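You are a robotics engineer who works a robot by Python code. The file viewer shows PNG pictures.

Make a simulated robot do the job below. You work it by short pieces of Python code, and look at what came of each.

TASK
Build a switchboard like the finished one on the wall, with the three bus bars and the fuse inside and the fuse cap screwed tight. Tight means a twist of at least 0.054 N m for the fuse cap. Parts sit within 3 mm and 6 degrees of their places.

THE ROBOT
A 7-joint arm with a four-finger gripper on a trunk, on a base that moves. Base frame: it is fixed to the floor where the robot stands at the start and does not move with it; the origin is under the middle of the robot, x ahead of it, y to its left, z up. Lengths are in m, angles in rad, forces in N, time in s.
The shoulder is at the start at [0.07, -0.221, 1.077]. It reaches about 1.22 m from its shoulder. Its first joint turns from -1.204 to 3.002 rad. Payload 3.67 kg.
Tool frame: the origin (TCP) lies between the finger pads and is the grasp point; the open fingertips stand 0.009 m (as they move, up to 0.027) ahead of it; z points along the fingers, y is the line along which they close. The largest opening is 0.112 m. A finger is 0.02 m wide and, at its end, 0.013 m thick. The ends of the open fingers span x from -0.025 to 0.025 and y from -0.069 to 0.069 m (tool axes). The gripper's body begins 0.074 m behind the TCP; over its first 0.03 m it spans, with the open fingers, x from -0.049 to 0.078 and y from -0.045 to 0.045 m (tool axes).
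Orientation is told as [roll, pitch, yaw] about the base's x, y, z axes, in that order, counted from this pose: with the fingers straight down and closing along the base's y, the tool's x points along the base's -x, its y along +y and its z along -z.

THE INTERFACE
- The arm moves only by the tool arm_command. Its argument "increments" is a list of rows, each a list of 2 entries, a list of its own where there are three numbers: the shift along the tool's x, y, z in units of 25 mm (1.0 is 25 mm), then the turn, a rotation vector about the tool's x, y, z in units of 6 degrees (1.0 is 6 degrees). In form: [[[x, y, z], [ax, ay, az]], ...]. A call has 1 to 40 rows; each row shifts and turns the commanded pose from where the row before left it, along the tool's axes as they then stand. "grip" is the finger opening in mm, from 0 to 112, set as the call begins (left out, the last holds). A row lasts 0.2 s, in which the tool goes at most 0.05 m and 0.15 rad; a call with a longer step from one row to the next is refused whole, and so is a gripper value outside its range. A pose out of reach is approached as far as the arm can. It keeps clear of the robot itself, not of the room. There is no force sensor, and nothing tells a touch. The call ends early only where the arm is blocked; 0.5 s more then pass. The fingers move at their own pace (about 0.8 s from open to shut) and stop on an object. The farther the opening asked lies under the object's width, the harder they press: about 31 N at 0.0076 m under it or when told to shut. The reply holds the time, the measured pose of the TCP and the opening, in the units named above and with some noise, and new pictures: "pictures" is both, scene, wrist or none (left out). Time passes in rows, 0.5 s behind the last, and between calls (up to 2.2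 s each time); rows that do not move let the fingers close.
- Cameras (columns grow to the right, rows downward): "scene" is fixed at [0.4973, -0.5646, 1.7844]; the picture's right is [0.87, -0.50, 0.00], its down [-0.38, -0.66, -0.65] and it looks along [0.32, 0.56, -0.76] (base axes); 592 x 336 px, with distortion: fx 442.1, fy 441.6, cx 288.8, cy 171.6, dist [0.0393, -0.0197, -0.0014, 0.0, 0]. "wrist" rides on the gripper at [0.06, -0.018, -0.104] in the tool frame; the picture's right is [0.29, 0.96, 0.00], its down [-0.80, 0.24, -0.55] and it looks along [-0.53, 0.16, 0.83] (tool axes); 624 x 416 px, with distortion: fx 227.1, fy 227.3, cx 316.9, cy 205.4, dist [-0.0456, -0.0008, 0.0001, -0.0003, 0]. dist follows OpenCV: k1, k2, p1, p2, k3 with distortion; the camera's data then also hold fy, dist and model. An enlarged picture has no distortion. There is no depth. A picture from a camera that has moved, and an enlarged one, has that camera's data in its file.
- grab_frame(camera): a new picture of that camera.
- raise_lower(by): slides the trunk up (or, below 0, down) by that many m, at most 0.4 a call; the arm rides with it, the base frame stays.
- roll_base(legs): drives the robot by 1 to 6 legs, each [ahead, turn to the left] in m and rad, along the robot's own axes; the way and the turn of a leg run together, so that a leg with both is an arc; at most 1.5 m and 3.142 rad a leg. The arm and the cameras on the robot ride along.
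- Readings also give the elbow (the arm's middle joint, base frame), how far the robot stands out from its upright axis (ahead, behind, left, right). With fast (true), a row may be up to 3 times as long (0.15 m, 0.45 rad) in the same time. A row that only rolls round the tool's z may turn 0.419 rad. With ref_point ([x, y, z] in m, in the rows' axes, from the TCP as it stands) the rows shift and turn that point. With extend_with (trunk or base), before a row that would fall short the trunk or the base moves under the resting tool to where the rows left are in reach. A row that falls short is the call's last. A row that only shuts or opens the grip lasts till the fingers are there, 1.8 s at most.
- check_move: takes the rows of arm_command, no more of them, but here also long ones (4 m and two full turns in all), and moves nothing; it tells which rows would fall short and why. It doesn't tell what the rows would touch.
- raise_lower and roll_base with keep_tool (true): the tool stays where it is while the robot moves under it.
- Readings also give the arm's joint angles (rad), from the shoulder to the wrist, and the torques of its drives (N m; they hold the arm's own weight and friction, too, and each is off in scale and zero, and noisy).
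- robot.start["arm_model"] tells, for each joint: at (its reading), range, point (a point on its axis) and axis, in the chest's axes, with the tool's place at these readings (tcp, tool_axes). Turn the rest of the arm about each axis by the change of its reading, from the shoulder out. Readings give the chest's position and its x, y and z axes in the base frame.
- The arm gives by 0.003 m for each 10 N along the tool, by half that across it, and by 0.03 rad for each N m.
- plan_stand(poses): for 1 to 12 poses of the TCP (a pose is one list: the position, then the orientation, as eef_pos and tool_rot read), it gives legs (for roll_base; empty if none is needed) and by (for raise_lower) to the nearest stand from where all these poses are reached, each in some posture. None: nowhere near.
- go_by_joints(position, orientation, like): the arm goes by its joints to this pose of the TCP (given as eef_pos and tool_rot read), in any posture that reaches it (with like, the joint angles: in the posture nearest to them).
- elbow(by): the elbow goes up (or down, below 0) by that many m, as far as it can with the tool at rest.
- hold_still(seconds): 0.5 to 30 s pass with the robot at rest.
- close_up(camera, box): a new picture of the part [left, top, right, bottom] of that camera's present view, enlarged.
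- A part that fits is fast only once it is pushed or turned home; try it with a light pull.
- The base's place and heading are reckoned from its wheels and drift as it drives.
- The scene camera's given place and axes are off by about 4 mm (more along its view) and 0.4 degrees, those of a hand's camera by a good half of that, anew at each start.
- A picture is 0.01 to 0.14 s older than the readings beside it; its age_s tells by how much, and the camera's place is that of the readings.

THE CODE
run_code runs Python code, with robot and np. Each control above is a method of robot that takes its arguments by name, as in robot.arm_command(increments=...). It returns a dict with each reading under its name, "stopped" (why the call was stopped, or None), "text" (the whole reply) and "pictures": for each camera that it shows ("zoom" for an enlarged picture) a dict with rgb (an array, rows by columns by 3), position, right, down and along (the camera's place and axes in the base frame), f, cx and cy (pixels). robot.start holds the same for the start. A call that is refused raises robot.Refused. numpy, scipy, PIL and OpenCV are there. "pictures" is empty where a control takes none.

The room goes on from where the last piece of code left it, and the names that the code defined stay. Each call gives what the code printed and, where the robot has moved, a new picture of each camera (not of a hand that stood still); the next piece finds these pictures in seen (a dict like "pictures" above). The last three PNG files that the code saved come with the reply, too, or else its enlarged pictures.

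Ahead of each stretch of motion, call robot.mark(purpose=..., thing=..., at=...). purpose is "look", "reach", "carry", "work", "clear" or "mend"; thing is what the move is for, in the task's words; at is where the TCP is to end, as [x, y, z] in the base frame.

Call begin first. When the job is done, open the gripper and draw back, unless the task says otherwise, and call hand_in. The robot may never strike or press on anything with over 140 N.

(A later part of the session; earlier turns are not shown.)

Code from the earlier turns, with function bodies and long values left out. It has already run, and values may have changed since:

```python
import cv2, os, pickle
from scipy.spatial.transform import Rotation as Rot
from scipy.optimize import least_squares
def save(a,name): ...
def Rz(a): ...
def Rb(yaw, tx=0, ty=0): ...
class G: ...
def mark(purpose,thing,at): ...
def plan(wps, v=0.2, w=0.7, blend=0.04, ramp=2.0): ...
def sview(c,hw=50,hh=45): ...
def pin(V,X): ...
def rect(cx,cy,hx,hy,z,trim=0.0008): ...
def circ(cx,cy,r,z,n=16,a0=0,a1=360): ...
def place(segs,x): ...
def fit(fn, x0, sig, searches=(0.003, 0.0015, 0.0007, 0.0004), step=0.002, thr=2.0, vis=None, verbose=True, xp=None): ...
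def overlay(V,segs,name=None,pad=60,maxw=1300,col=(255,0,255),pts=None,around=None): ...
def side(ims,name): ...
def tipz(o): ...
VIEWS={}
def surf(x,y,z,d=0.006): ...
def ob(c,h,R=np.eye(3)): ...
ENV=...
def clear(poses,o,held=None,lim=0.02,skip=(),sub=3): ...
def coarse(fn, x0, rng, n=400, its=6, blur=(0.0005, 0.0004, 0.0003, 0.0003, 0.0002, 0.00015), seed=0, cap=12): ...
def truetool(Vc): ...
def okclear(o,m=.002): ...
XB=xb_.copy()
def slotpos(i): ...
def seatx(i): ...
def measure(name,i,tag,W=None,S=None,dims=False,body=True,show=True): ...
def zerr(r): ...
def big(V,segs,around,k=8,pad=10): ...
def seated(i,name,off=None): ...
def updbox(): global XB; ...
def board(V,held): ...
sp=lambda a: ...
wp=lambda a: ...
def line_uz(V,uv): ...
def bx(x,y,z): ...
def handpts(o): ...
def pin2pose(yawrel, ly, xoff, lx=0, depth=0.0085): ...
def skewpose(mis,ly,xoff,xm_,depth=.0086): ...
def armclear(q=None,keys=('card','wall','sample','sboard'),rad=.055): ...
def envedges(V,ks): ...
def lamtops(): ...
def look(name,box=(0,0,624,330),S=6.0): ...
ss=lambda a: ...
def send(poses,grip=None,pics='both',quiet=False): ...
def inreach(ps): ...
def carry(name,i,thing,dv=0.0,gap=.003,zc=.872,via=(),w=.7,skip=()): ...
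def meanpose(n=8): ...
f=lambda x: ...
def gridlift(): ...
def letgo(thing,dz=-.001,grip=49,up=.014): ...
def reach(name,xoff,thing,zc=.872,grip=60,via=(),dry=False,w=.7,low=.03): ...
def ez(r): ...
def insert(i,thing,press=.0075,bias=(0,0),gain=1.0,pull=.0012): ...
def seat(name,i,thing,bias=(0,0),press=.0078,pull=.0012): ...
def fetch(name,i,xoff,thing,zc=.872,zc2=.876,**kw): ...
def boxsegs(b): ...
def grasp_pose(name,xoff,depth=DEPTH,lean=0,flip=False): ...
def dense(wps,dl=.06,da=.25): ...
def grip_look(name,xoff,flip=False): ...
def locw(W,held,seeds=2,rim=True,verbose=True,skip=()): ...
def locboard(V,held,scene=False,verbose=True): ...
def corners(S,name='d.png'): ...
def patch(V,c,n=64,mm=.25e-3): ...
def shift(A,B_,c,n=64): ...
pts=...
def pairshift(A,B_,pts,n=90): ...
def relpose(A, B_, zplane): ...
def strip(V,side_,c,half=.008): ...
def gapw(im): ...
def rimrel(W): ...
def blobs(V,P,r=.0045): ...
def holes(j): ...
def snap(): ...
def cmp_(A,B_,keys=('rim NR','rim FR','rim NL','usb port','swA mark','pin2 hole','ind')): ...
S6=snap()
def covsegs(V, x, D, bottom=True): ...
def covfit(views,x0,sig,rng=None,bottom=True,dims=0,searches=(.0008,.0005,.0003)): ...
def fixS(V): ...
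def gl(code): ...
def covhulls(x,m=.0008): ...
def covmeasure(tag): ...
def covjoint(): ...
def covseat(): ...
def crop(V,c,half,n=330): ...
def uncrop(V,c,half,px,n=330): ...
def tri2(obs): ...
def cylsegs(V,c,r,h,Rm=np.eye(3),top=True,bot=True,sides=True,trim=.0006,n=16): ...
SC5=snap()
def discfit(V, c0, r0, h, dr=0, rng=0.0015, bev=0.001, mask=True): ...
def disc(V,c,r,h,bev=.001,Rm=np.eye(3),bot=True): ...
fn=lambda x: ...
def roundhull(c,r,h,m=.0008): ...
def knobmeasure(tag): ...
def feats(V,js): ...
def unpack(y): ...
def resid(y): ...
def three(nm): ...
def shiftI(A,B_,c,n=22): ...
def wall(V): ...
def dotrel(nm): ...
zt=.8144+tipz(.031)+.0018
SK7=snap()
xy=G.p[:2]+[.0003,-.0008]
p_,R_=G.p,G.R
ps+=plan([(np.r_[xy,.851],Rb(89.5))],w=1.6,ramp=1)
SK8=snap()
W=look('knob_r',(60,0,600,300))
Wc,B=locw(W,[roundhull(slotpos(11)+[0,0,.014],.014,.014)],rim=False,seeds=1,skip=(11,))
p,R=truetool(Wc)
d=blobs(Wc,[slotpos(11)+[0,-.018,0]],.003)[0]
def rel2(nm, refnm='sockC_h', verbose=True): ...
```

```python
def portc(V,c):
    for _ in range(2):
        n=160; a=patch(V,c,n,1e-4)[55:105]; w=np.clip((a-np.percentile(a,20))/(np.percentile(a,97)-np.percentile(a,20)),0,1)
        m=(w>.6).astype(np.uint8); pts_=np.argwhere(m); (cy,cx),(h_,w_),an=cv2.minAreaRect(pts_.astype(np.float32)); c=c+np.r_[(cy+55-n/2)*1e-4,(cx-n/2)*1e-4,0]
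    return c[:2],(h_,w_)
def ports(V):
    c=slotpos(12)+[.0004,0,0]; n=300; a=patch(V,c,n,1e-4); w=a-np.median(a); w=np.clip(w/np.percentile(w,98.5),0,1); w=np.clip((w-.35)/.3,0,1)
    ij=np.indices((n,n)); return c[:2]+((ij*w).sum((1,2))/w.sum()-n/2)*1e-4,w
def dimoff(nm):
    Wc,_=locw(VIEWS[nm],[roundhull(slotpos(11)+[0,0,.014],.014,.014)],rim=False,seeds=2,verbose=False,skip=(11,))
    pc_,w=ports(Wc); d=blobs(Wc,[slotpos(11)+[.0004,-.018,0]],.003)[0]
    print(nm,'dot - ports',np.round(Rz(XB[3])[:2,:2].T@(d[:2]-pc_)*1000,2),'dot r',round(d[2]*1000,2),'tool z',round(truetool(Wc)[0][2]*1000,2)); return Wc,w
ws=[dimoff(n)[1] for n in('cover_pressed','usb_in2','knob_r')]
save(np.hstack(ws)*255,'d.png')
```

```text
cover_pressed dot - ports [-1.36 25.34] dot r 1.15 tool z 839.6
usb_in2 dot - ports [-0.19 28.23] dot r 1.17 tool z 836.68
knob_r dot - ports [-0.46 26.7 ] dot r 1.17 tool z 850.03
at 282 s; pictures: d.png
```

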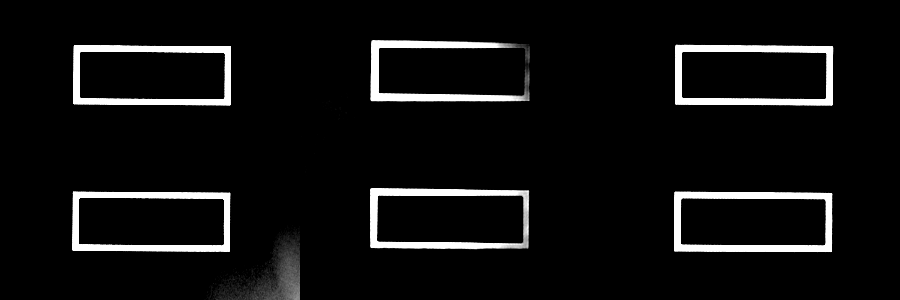

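```python
def ports(V):
    c=slotpos(12); Vn=dict(V,mask=None)
    fn=lambda x:[(Vn,place(rect(.0073+x[3],0,.0023+x[4],.0072+x[5],0,.0004)+rect(-.0073-x[3],0,.0023+x[4],.0072+x[5],0,.0004),np.r_[c[:2]+x[:2],c[2],XB[3]+x[2]]))]
    n=300; a=patch(V,c,n,1e-4); m=(a<np.percentile(a,12)+.35*(np.median(a)-np.percentile(a,12))); w=np.clip((a-np.median(a))/(np.percentile(a,98)-np.median(a)),0,1)>.5
    nl,lab,st,ce=cv2.connectedComponentsWithStats((~w).astype(np.uint8),connectivity=4); k=[i for i in range(1,nl) if 5000<st[i,4]<8500]
    x0=np.r_[(ce[k].mean(0)[::-1]-n/2)*1e-4 if len(k)==2 else np.zeros(2),0,0,0,0]
    x=fit(fn,x0,[.0005,.0005,.01,.0002,.0002,.0002],searches=(.00025,.0002),step=.0005,verbose=False); return c[:2]+x[:2],np.round(x*1000,2)
def dimoff(nm):
    Wc,_=locw(VIEWS[nm],[roundhull(slotpos(11)+[0,0,.014],.014,.014)],rim=False,seeds=2,verbose=False,skip=(11,))
    pc_,w=ports(Wc); d=blobs(Wc,[slotpos(11)+[.0004,-.018,0]],.003)[0]
    print(nm,'dot - ports',np.round(Rz(XB[3])[:2,:2].T@(d[:2]-pc_)*1000,2),'dot r',round(d[2]*1000,2),'tool z',round(truetool(Wc)[0][2]*1000,2),w); return Wc
for n in('cover_pressed','usb_in2','knob_r'): dimoff(n)
xy=G.p[:2]+[0,-.0003]; zt=.8144+tipz(.031)+.0018-.0002; mark('mend','dimmer',np.r_[xy,zt])
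r=send([(np.r_[xy,z],G.R) for z in(.849,zt+.0015,zt-.002,zt-.0075)],grip=30.5); look('knob_d',(60,0,600,300)); Wc=dimoff('knob_d'); SK9=snap()
print(wall(SK9),shift(S6,SK9,pts['usb port'],48))
side([crop(SK9,slotpos(11),.04,600),crop(Wc,slotpos(11),.04,600)],'d.png')
```

```text
cover_pressed dot - ports [-0.06 26.62] dot r 1.15 tool z 839.6 [ 0.21  0.13  2.53  0.02 -0.05 -0.05]
usb_in2 dot - ports [ 0.01 26.87] dot r 1.17 tool z 836.68 [-0.13 -0.    1.    0.09 -0.03  0.02]
knob_r dot - ports [-0.44 26.6 ] dot r 1.17 tool z 850.03 [ 0.21  0.32  2.61  0.04 -0.04 -0.04]
t 282.6 stop None p [750.2 158.2 843.1] err [-0.9  0.9  7.6] rot err [ 0.11 -0.17 -0.07] open 30.1
  q [ 2.6   0.09  0.11  2.29 -0.4  -0.34 -0.56] tau [23.22 -3.28  1.15 -3.71  0.29  0.63 -0.11] chest z 1.0779
  by cam: err [-1.03 -0.97  7.07] rot [-0.06 -0.23 -0.12]
knob_d dot - ports [ 0.03 26.78] dot r 1.18 tool z 843.14 [-0.16  0.45  0.12  0.09 -0.03 -0.  ]
([0.49, 0.7, 0.41], array([ 0.94, -0.34,  0.  ])) (array([ 0.7986, -0.1411], dtype=float32), 0.9885306935641287)
at 283 s; pictures: scene, wrist, d.png
```

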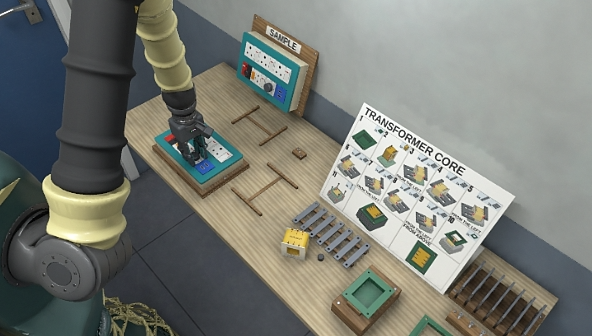

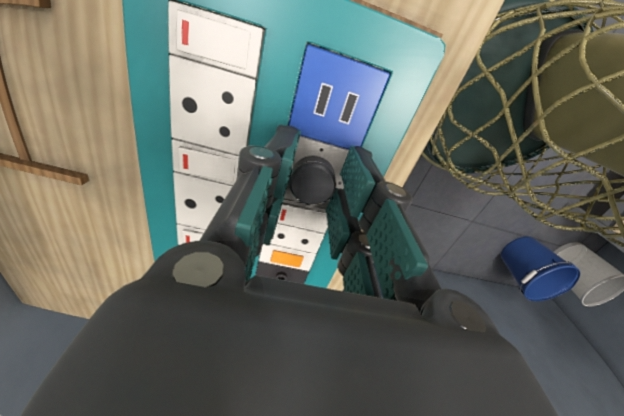

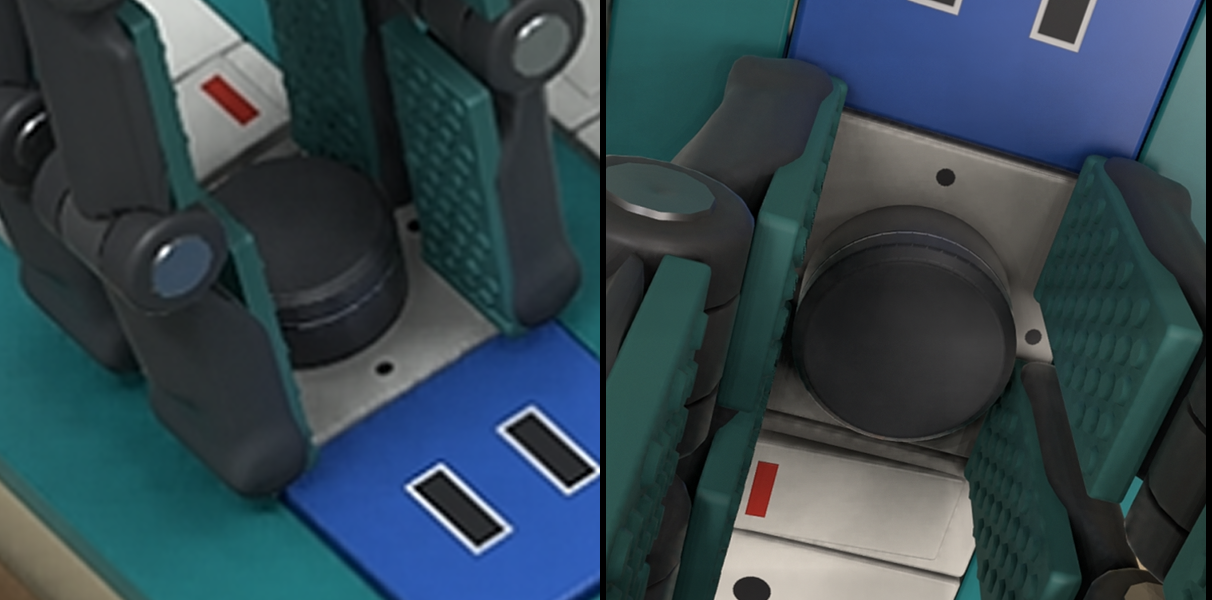

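```python
updbox()
ENV['knobon']=ob(slotpos(11)+[0,0,.0075],(.0138,.0138,.0068)); ENV.pop('shaft')
mark('clear','knob',G.p+[0,0,.03]); r=send([(np.r_[G.p[:2],z],G.R) for z in(.842,.851,.861)],pics='none',quiet=True)
FT=np.array([1.0161,-.0085,.7829]); Rf=Rb(90); XF=.0205
Tf=FT+[0,0,-.004+tipz(.005)+.0018]-Rf@[XF,0,0]; print(Tf)
ps=plan([(np.r_[G.p[:2],.872],G.R,.15),(np.array([.93,.035,.865]),Rf),(np.r_[Tf[:2],.845],Rf),(Tf+[.001,0,.018],Rf,.13),(Tf+[.001,0,0],Rf,.055)],blend=[.01,.06,.02,0,0])
o=clear(ps,.016,lim=.03); okclear(o,.003); inreach(ps)
mark('reach','fuse',Tf); r=send(ps,grip=16); armclear()
W=look('fuse_h0',(230,80,420,250)); p,R=truetool(W); SF2=fixS(sview(FT,16,14))
side([crop(W,FT-[0,0,.005],.022,800),crop(SF2,FT-[0,0,.005],.022,800)],'d.png'); print((p-G.p)*1000)
```

```text
scene cam shift [-0.56  0.04  0.  ] [ 0.    0.   -0.12] n [77, 122] med [0.16, 0.42]
box now [783.47 192.55 804.37  -6.96]
[1.0161 0.012  0.8061]
clearance {'hand:seat10': (21.7, 0), 'hand:seat11': (21.7, 0), 'hand:seat12': (21.7, 0), 'hand:cover': (23.3, 0), 'hand:knobon': (7.0, 0), 'hand:seat4': (25.9, 4), 'hand:seat3': (28.5, 2), 'hand:seat5': (25.7, 4), 'hand:sample': (10.7, 12), 'hand:fuse': (3.9, 11), 'hand:fblock': (4.3, 12), 'hand:table': (17.8, 12), 'hand:sboard': (28.9, 12)} of 13
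t 286.5 stop None p [1016.7   12.9  806.1] err [-0.4  0.9  0. ] rot err [-0.17 -0.17  0.18] open 16.3
  q [ 2.44  0.47 -0.09  1.82 -0.55 -0.6  -0.93] tau [ 44.65 -18.45   4.84  -9.83   0.02   0.07   0.  ] chest z 1.0782
  by cam: err [-1.21 -0.16 -0.65] rot [-0.27 -0.26  0.15]
elbow [ 0.764 -0.149  1.407] wrist [1.015 0.013 1.03 ] {'card': 130, 'wall': 71, 'sample': 35, 'sboard': 69}
[-2.0057 -0.7634 -0.6512]
at 287 s; pictures: scene, wrist, d.png
```

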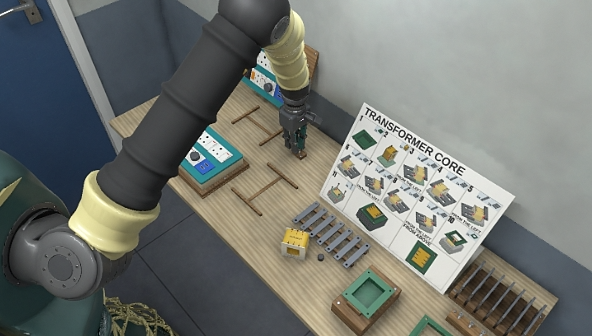

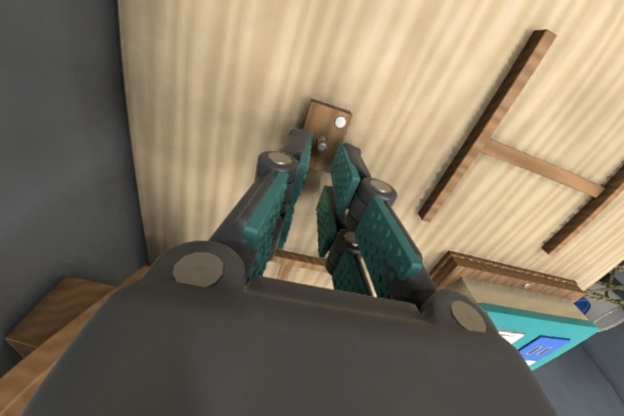

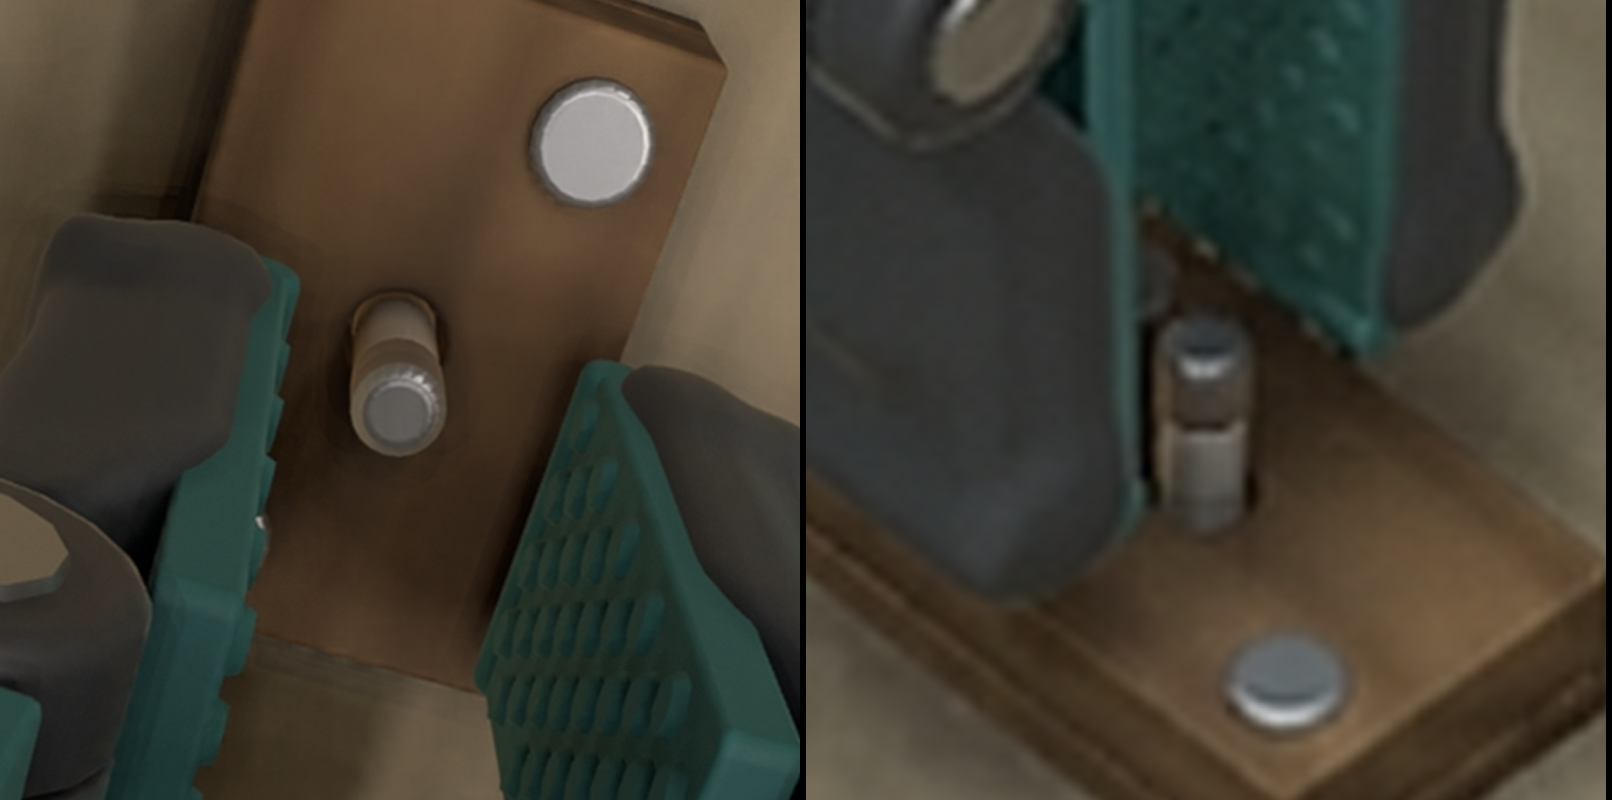

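```python
cc0=FT-[0,0,.005]; U=lambda V,px:uncrop(V,cc0,.022,px,800); tz=tipz(.0163)+.0018
def rs(y):
    dlt,P,Hh=y[:3]*1e-3,FT+y[3:6]*1e-3,FT+[0,0,-.011]+y[6:9]*1e-3; Wm=dict(W,position=W['position']+dlt); o=[]
    for V,X_,px,s in((Wm,P,U(W,(398,412)),1),(SF2,P,U(SF2,(398,341)),.4),(Wm,Hh,U(W,(398,335)),1.5),(SF2,Hh,U(SF2,(398,492)),.5),(SF2,p+dlt+R@[.0245,-.0085,tz-.0005],U(SF2,(562,345)),1),(SF2,p+dlt+R@[.0245,.0085,tz-.0005],U(SF2,(328,522)),1)):
        o+=list((pin(V,X_[None])[0][0]-px)/s)
    return np.r_[o,(y[:3]-[1,.8,.6])/.6,y[3:]/3]
so=least_squares(rs,np.zeros(9)); y=so.x; print(np.round(y,2),np.round(so.fun,1))
h=R.T@(FT+y[3:6]*1e-3-p-y[:3]*1e-3); hh=R.T@(FT+[0,0,-.011]+y[6:9]*1e-3-p-y[:3]*1e-3); print('top in hand',h*1000,'hole',hh*1000)
```

```text
[ 0.49  1.1   0.69  0.7   0.89 -1.48  0.59  0.38 -2.3 ] [ 0.  -0.   0.  -0.1  0.1  0.3  0.5  0.2 -0.9  0.8  0.6 -1.1 -0.8  0.5  0.2  0.2  0.3 -0.5  0.2  0.1 -0.8]
top in hand [19.8409 -1.0551 24.813 ] hole [20.2943 -0.8916 36.6326]
at 287 s; pictures: none, as the robot has not moved
```

```python
d=R@[-.0005,h[1],.0018]; mark('reach','fuse',G.p+d)
r=send([(G.p+d,G.R)],pics='none',quiet=True)
r=send([(G.p,G.R)],grip=0,pics='wrist'); assert .001<r['opening']<.0075
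W=look('fuse_g',(230,80,420,250)); SF3=fixS(sview(FT,16,14))
side([crop(W,cc0,.022,800),crop(SF3,cc0,.022,800)],'d.png')
```

```text
t 287.6 stop None p [1017.1   12.   805.4] err [-1.1 -0.5  1.1] rot err [-0.17 -0.17  0.18] open 5.0
  q [ 2.44  0.47 -0.08  1.82 -0.55 -0.6  -0.93] tau [ 43.19 -18.61   5.46  -8.95   0.26   0.2   -0.06] chest z 1.0782
  by cam: err [-1.28 -0.94  1.28] rot [-0.31 -0.33  0.14]
at 288 s; pictures: scene, wrist, d.png
```

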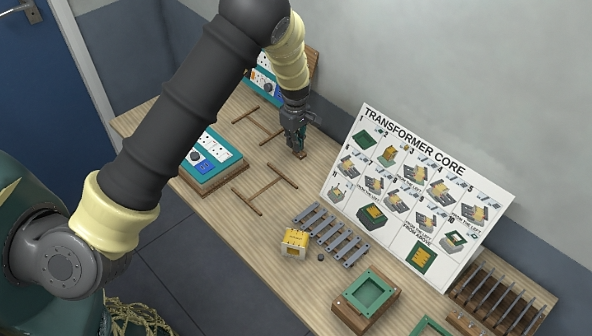

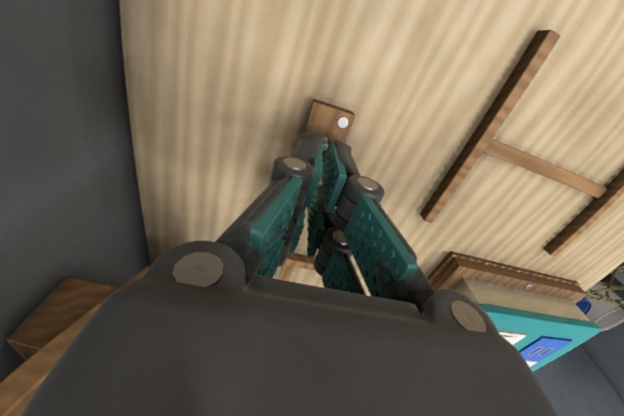

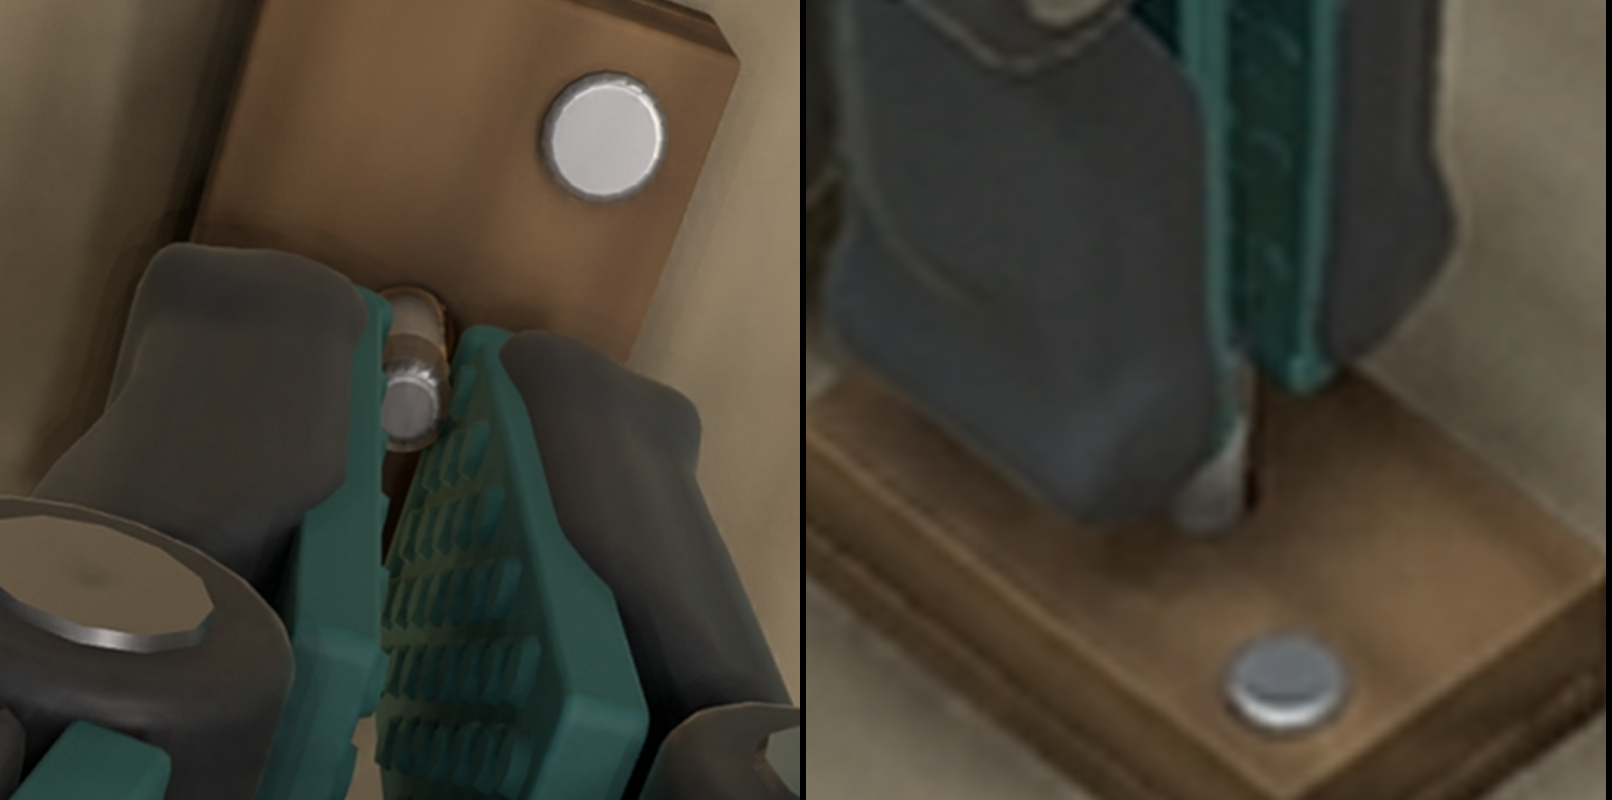

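```python
G.hp=np.array([.0202,0,.0233]); FL=.020; ENV.pop('fuse')
CC=slotpos(7)+[0,0,.004]
Hf=CC+[0,0,.003]-Rf@(G.hp+[0,0,FL])-np.array([-.0012,.0006,.0002])
FP=surf((-.0025,.0025),(-.0025,.0025),(0,FL),.0025)+G.hp
ps=plan([(G.p+[0,0,.013],G.R,.04),(np.r_[G.p[:2],.86],G.R,.15),(np.array([.93,.04,.878]),Rf),(np.r_[Hf[:2],.88],Rf),(Hf,Rf,.05)],blend=[0,.025,.06,.008,0])
o=clear(ps,.005,FP,lim=.012,skip=('fblock',)); okclear({k:v for k,v in o.items() if v[1]>0},.0015); inreach(ps)
mark('carry','fuse',Hf); r=send(ps)
W=look('fuse_h',(60,0,600,300)); Wc,B=locw(W,[],rim=False); p,R=truetool(Wc); print('tool-cmd',(p-G.p)*1000)
SH=snap(); SHz=fixS(sview(CC,14,12))
side([crop(Wc,CC+[0,0,.005],.02,800),crop(SHz,CC+[0,0,.005],.02,800)],'d.png')
```

```text
clearance {'hand:sample': (9.5, 0), 'held:table': (1.9, 0), 'held:collar': (1.8, 15), 'held:seat7': (7.2, 15), 'held:cover': (8.8, 15), 'held:seat8': (10.5, 15)} of 16
t 291.2 stop None p [751.7 282.1 866. ] err [-0.6  2.4  1.5] rot err [-0.17 -0.17  0.18] open 5.0
  q [ 2.56 -0.01  0.28  2.1  -0.32 -0.5  -0.49] tau [39.83  3.14  2.25 -9.39  0.07  0.06  0.01] chest z 1.0777
  by cam: err [-0.62  0.93  1.92] rot [-0.17 -0.4   0.1 ]
locw [ 0.72  0.5  -1.9  -1.25  1.65  0.32] 369 520 0.77
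locw [ 0.64  0.41 -1.8  -0.13  1.2   0.76] 362 524 0.86
tool-cmd [-0.7287  0.8118  0.0044]
at 291 s; pictures: scene, wrist, d.png
```

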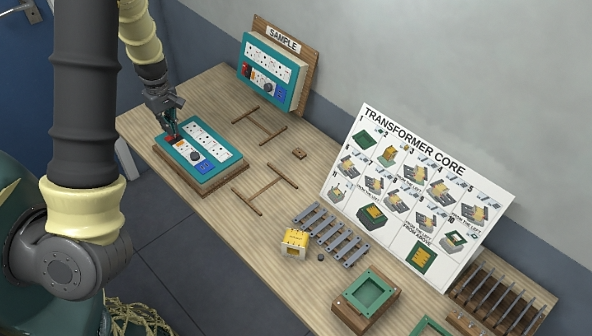

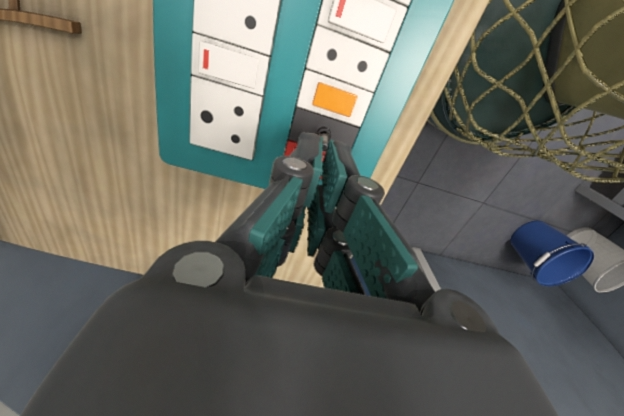

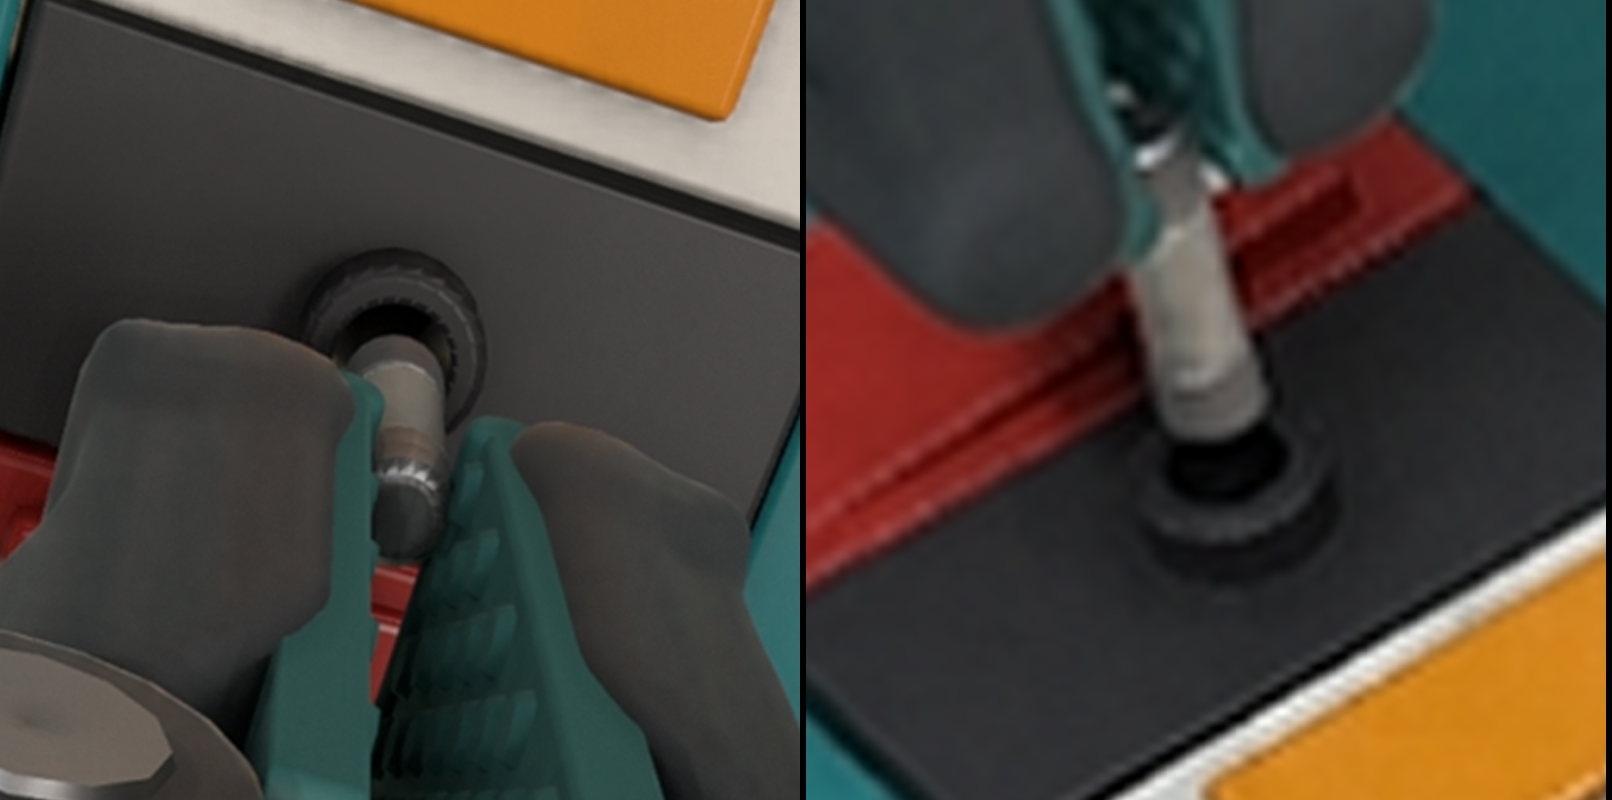

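```python
c5=CC+[0,0,.005]; U=lambda V,px:uncrop(V,c5,.02,px,800)
def collarfit(V,arc):
    Vn=dict(V,mask=None); a0=np.degrees(np.arctan2(V['position'][1]-CC[1],V['position'][0]-CC[0]))
    def fn(x):
        c=CC+[x[0],x[1],0]
        return [(Vn,np.r_[np.array(circ(c[0],c[1],.00305,c[2]-.0001,12,a0-arc,a0+arc)),cylsegs(V,c,.005,.004,top=False,sides=False)])]
    x=coarse(fn,np.zeros(2),[.0005,.0005]); x=fit(fn,x,[.001,.001],searches=(.0004,.0003),step=.0004); print('collar',x*1000)
    return dict(V,position=V['position']-np.r_[x,0],mask=None),fn(np.zeros(2))[0][1]
W1_,e1=collarfit(Wc,80); S1_,e2=collarfit(SHz,95)
def fuse(V,x,r=.00255):
    b=CC+x[:3]; ax=np.r_[x[3:5],1]; ax/=np.linalg.norm(ax); Rm=Rot.align_vectors([ax],[[0,0,1]])[0].as_matrix()
    s=cylsegs(V,b+ax*.005,r,.0046,Rm,top=False,trim=.0003)
    if V is W1_: s=np.r_[s[2:],s[1:2] if False else s[:0],np.array(circ(0,0,r,0,8,*(np.degrees(np.arctan2(*(b-V['position'])[1::-1]))+np.array([-70,70]))))@Rm.T+b+ax*(FL-.0005)]
    else: s=np.r_[s,cylsegs(V,b+ax*.0125,r-.0002,.007,Rm,top=False,bot=False)]
    return s
fn=lambda x:[(V,fuse(V,x)) for V in(W1_,S1_)]
x0=np.r_[p+R@(G.hp+[0,0,FL])-CC,0,0]; print(x0*1000)
x=coarse(fn,x0,[.0006,.0006,.0008,.02,.02]); x=fit(fn,x,[.001,.001,.001,.03,.03],searches=(.0004,.0003),step=.0004); print('foot - bore',x[:3]*1000,'lean deg',np.degrees(x[3:])); XFU=x; o=fn(x)
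side([overlay(W1_,np.r_[e1,o[0][1]],maxw=800,pad=40),overlay(S1_,np.r_[e2,o[1][1]],maxw=800,pad=25)],'d.png')
```

```text
n [35] med px [1.31]
collar [-0.5065  0.8067]
  n [56] med px [0.15]
collar [0.4284 0.7474]
[0.7433 0.029  2.8893 0.     0.    ]
  n [20, 62] med px [0.53, 0.29]
foot - bore [0.2897 0.2552 3.2439] lean deg [ 0.6767 -2.1217]
at 291 s; pictures: d.png
```

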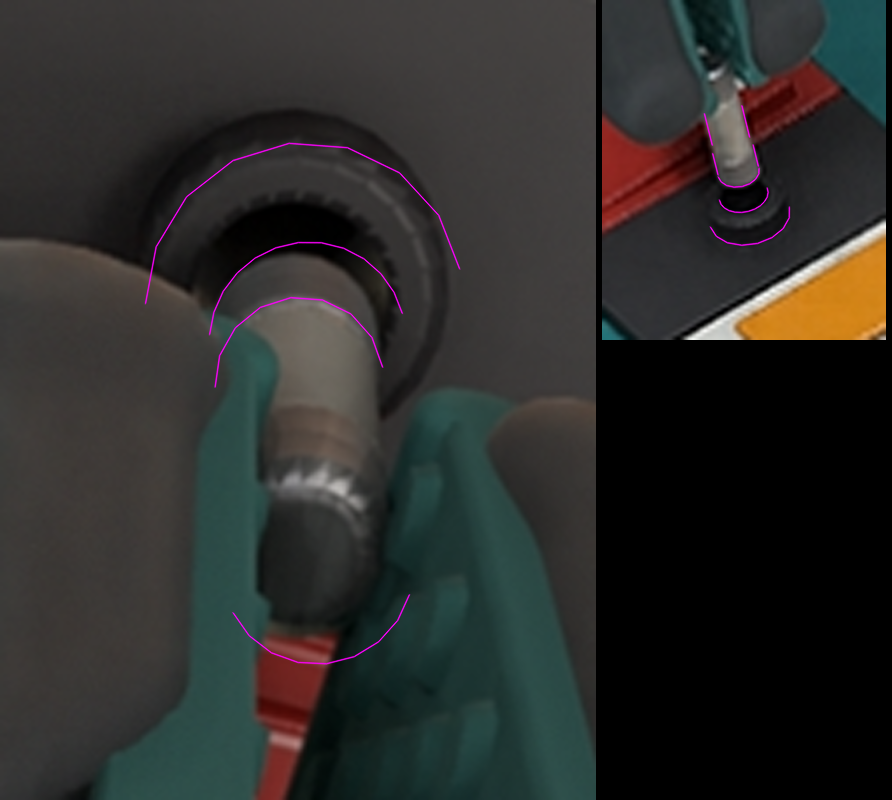

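```python
import inspect
W2=look('w2',(200,100,480,330)); S2=snap()
print(W2['position'],W2['f'],W2['rgb'].shape)
side([crop(W2,c5,.02,800),crop(S2,c5,.02,800)],'a.png')
print(truetool(W2), G.p, G.R)
```

```text
[0.7675 0.2187 0.9694] 1362.6 (1437, 1751, 3)
(array([0.7509, 0.28  , 0.8664]), array([[ 0.0018, -1.    ,  0.007 ],
       [-1.    , -0.0018, -0.003 ],
       [ 0.003 , -0.007 , -1.    ]])) [0.7523 0.2797 0.8645] [[-0. -1.  0.]
 [-1.  0.  0.]
 [ 0.  0. -1.]]
at 291 s; pictures: a.png
```

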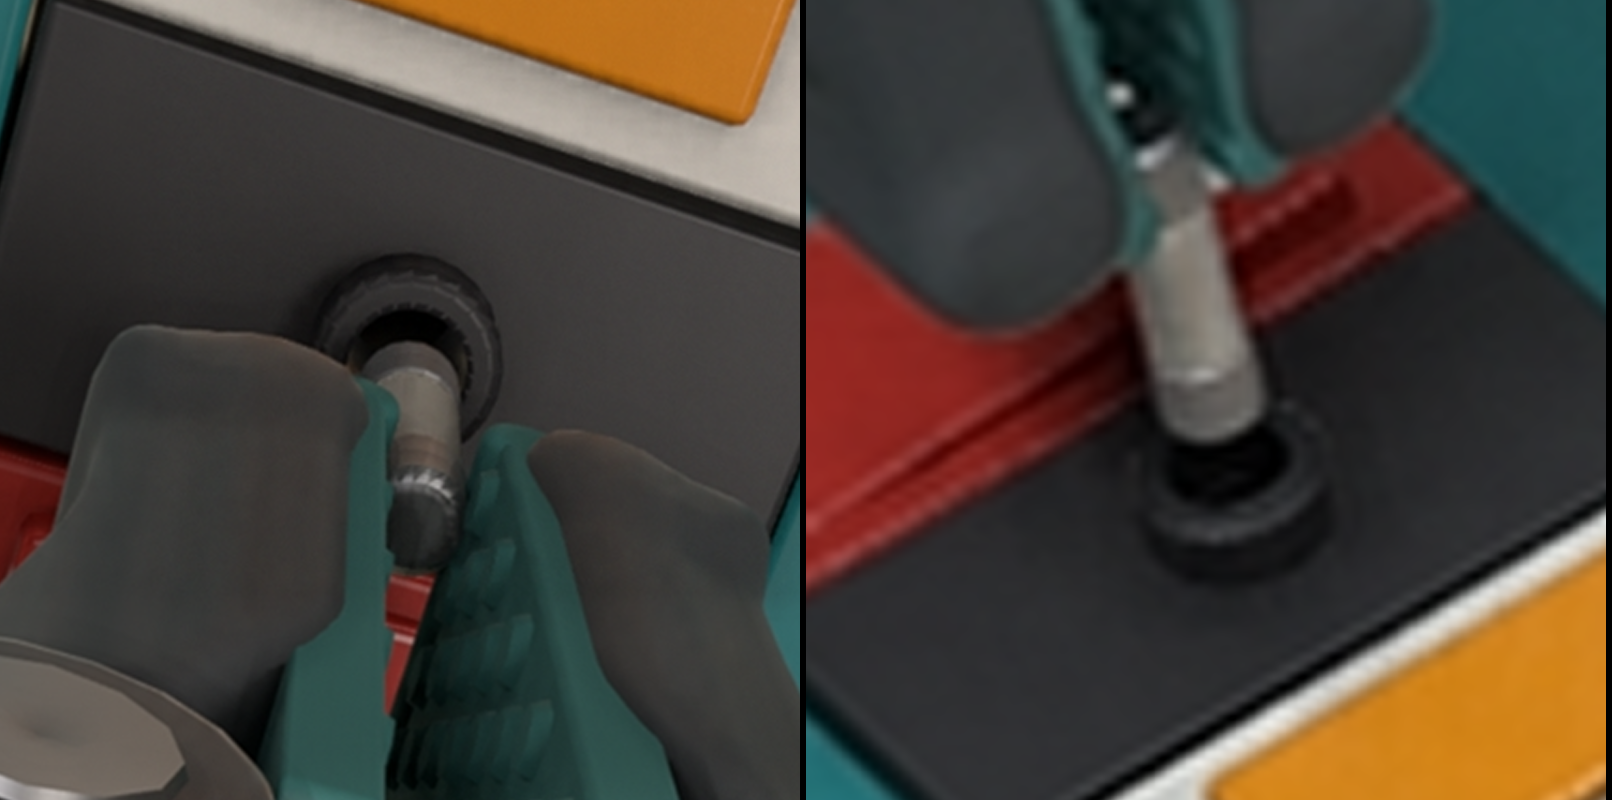

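```python
def g(im,k=.6): return 255*(np.clip(im,0,255)/255.)**k
def ov(V,c,half,n,segsl,gam=.6):
    im=g(crop(V,c,half,n),gam).astype(np.uint8).copy(); uv0,d=pin(V,c[None]); s=half*V['f']/d[0]
    for segs,col in segsl:
        uv,_=pin(V,np.array(segs).reshape(-1,3)); u=(((uv-uv0[0])/s+1)/2*(n-1)).reshape(-1,2,2)
        for a,b in u: cv2.line(im,tuple((a*16).astype(int).tolist()),tuple((b*16).astype(int).tolist()),col,1,cv2.LINE_AA,4)
    return im
side([g(crop(W2,c5,.009,800)),g(crop(S2,c5,.011,800))],'a.png')
def ring(c,r,n=32): return np.array(circ(c[0],c[1],r,c[2],n))
cS=CC+[.00043,.00075,0]
side([ov(W2,c5,.009,800,[(ring(CC,.0031),(255,0,255)),(ring(CC,.005),(255,0,255)),(ring(CC+[0,0,.003],.0026),(0,255,0))]),
      ov(S2,c5,.011,800,[(ring(cS,.0031),(255,0,255)),(ring(cS,.005),(255,0,255)),(ring(cS+[0,0,.003],.0026),(0,255,0))])],'b.png')
```

```text
at 291 s; pictures: a.png, b.png
```

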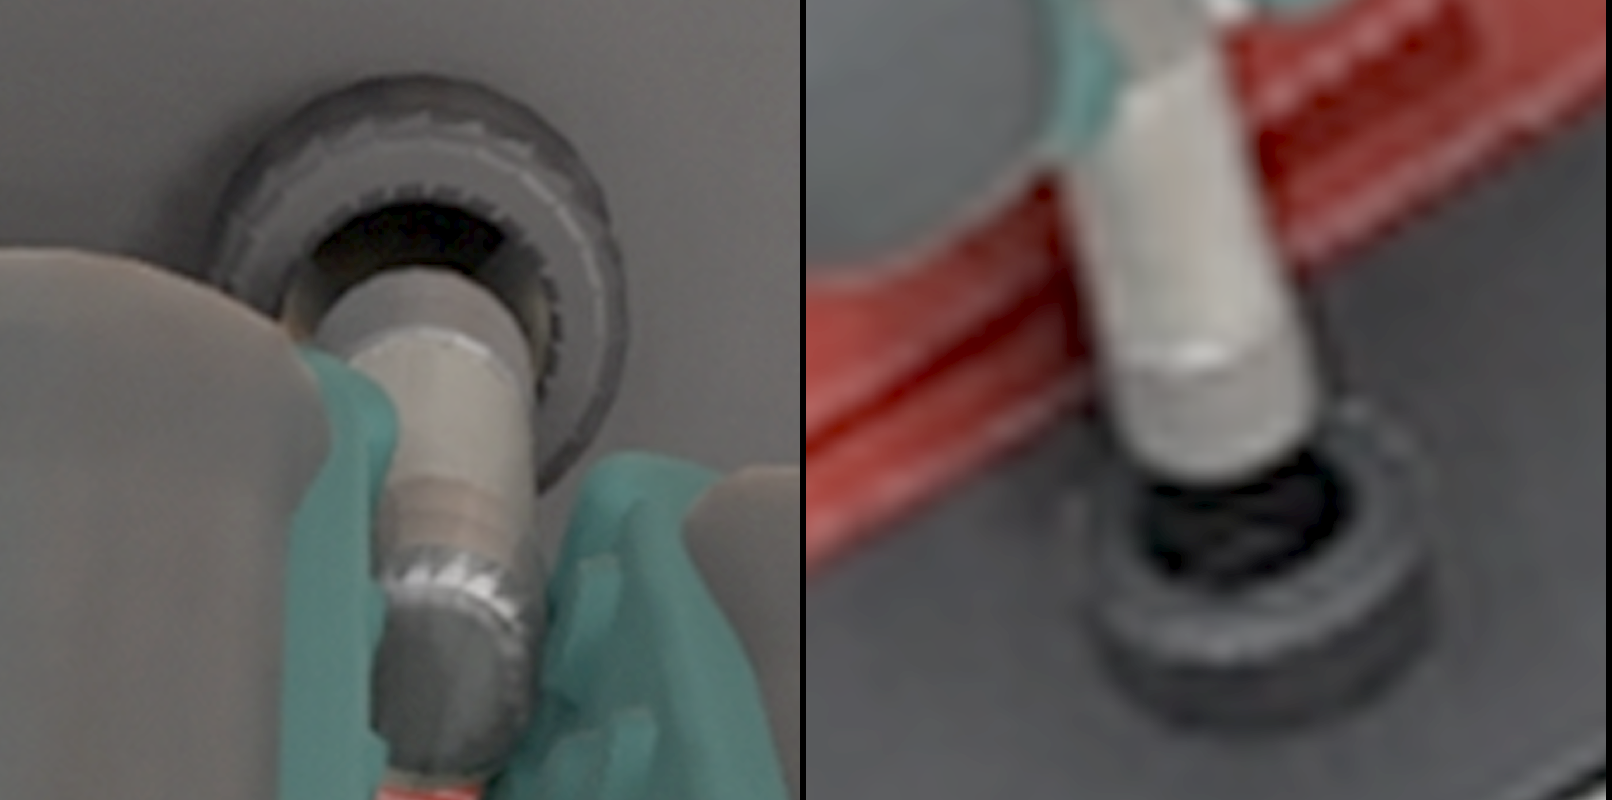

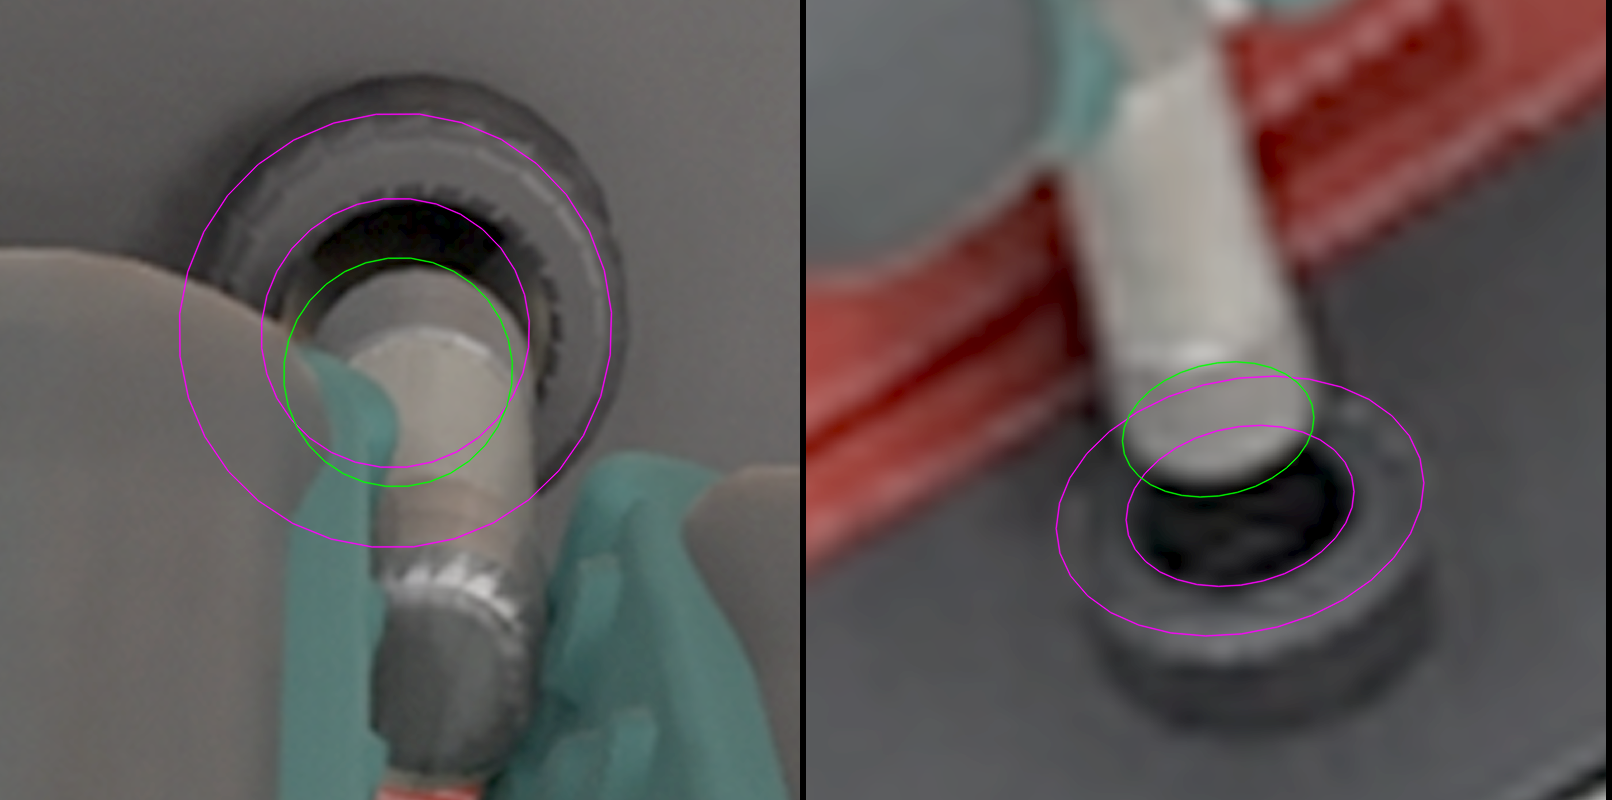

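```python
def atz(V,uv,z):
    d=V['right']*(uv[0]-V['cx'])/V['f']+V['down']*(uv[1]-V['cy'])/V['f']+V['along']; t=(z-V['position'][2])/d[2]; return V['position']+t*d
UW=lambda px:uncrop(W2,c5,.009,px,800); US=lambda px:uncrop(S2,c5,.011,px,800)
bw=atz(W2,UW((417,335)),CC[2]); bs=atz(S2,US((442,512)),CC[2])
W2b=dict(W2,position=W2['position']+CC-bw); S2b=dict(S2,position=S2['position']+CC-bs)
ft,e=tri2([(W2b,UW((421,378))),(S2b,US((409,417)))]); print('foot-bore',(ft-CC)*1000,e)
tp=atz(W2b,UW((452,690)),ft[2]+.02); print('top-foot',(tp-ft)*1000)
print('tip z',G.p[2]-tipz(5.0)-.0018, tipz(5.0), 'opening',G.r['opening'])
print('hand-cmd z',ez(G.r))
```

```text
foot-bore [-0.0573 -0.0524  3.7881] [0.13, 0.19]
top-foot [-0.1109  0.1327 20.    ]
code22:3: RuntimeWarning: invalid value encountered in sqrt
  def tipz(o): return -0.028+np.sqrt(0.055**2-(o/2-0.0157)**2)
tip z nan nan opening 0.005
hand-cmd z 0.0017226464937335484
at 291 s; pictures: none, as the robot has not moved
```

```python
print([ (i,np.round(slotpos(i),4)) for i in range(13)])
ez0=ez(G.r)
mark('carry','fuse',G.p+[0,0,-.012])
p=G.p+[0,0,-.012]
r=send(plan([(p,G.R)],v=.012)+[(p,G.R)],quiet=True)
print('lag',(ez(r)-ez0)*1000, r['opening'])
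W3=look('w3',(200,100,480,330)); S3=snap()
side([g(crop(W3,c5,.015,800),.8),g(crop(S3,c5,.02,800),.8)],'a.png')
```

```text
[(0, array([0.8169, 0.2708, 0.8144])), (1, array([0.8166, 0.2372, 0.8144])), (2, array([0.8164, 0.2035, 0.8144])), (3, array([0.8162, 0.1699, 0.8144])), (4, array([0.8159, 0.1362, 0.8144])), (5, array([0.8157, 0.1026, 0.8144])), (6, array([0.7512, 0.2825, 0.8144])), (7, array([0.7511, 0.2601, 0.8144])), (8, array([0.7509, 0.2377, 0.8144])), (9, array([0.7508, 0.2152, 0.8144])), (10, array([0.7506, 0.1928, 0.8144])), (11, array([0.7504, 0.1591, 0.8144])), (12, array([0.7501, 0.1143, 0.8144]))]
lag -1.6711486442189116 0.005
at 293 s; pictures: scene, wrist, a.png
```

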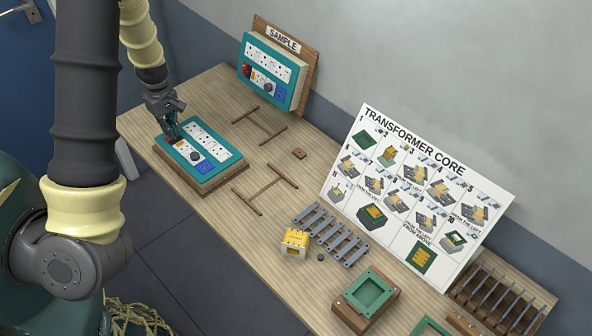

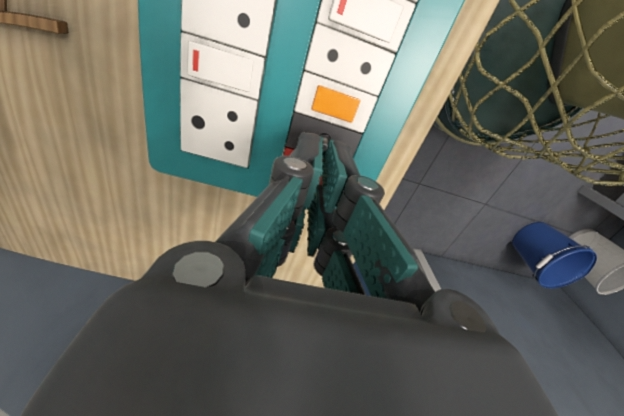

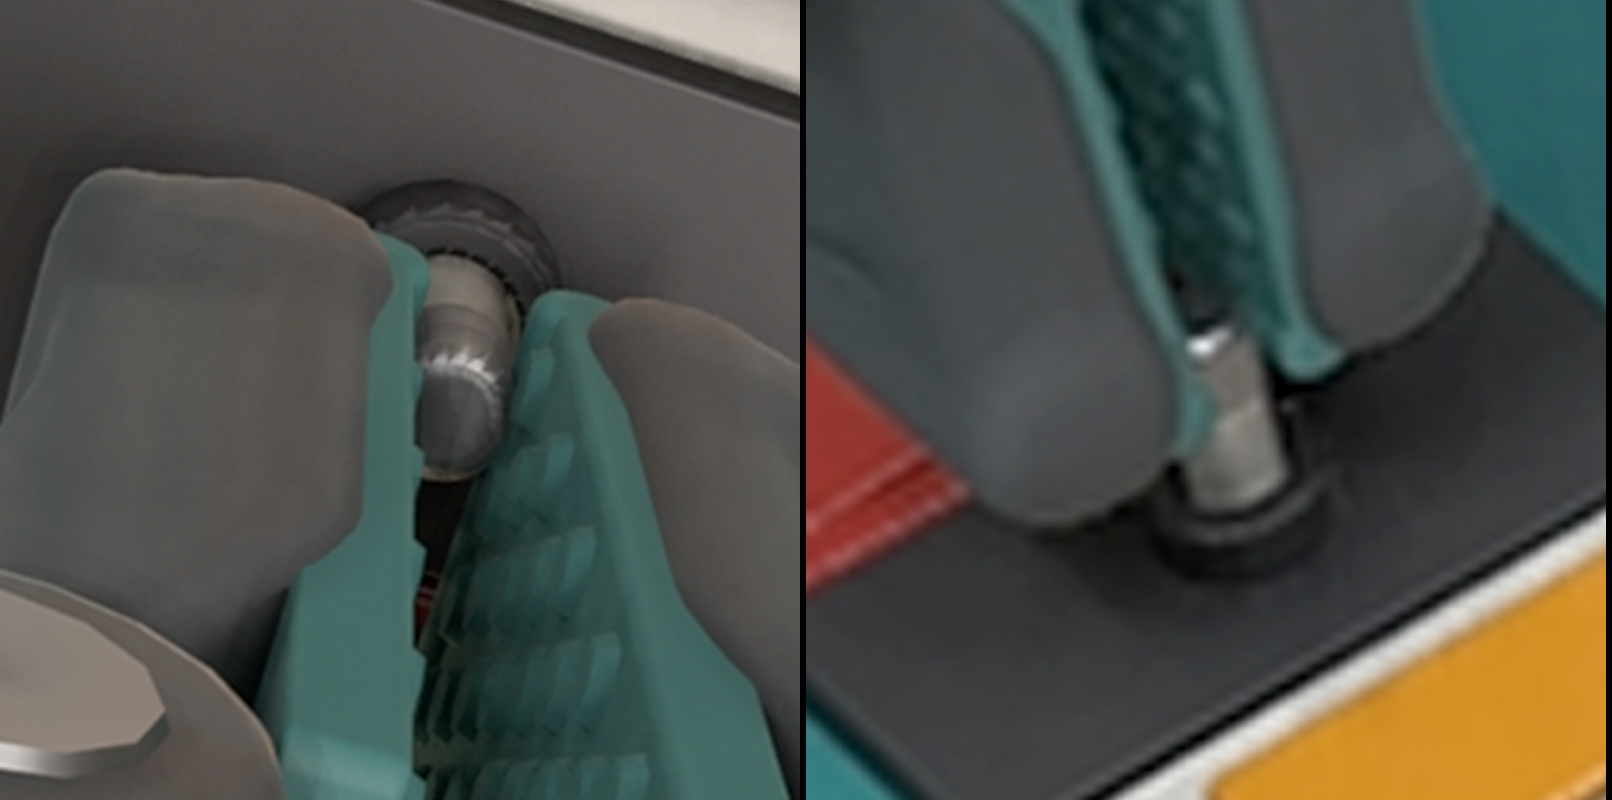

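```python
mark('carry','fuse',G.p+[0,0,-.0057])
p=G.p+[0,0,-.0057]
r=send(plan([(p,G.R)],v=.010)+[(p,G.R)],quiet=True,pics='wrist')
print('ez',ez(r)*1000, r['opening'])
W4=look('w4',(200,100,480,330)); S4=snap()
side([g(crop(W4,c5,.015,800),.8),g(crop(S4,c5,.02,800),.8)],'a.png')
print(truetool(W4)[0]-G.p)
```

```text
ez 0.6230491930586668 0.005
[-0.0011 -0.0015  0.0002]
at 294 s; pictures: scene, wrist, a.png
```

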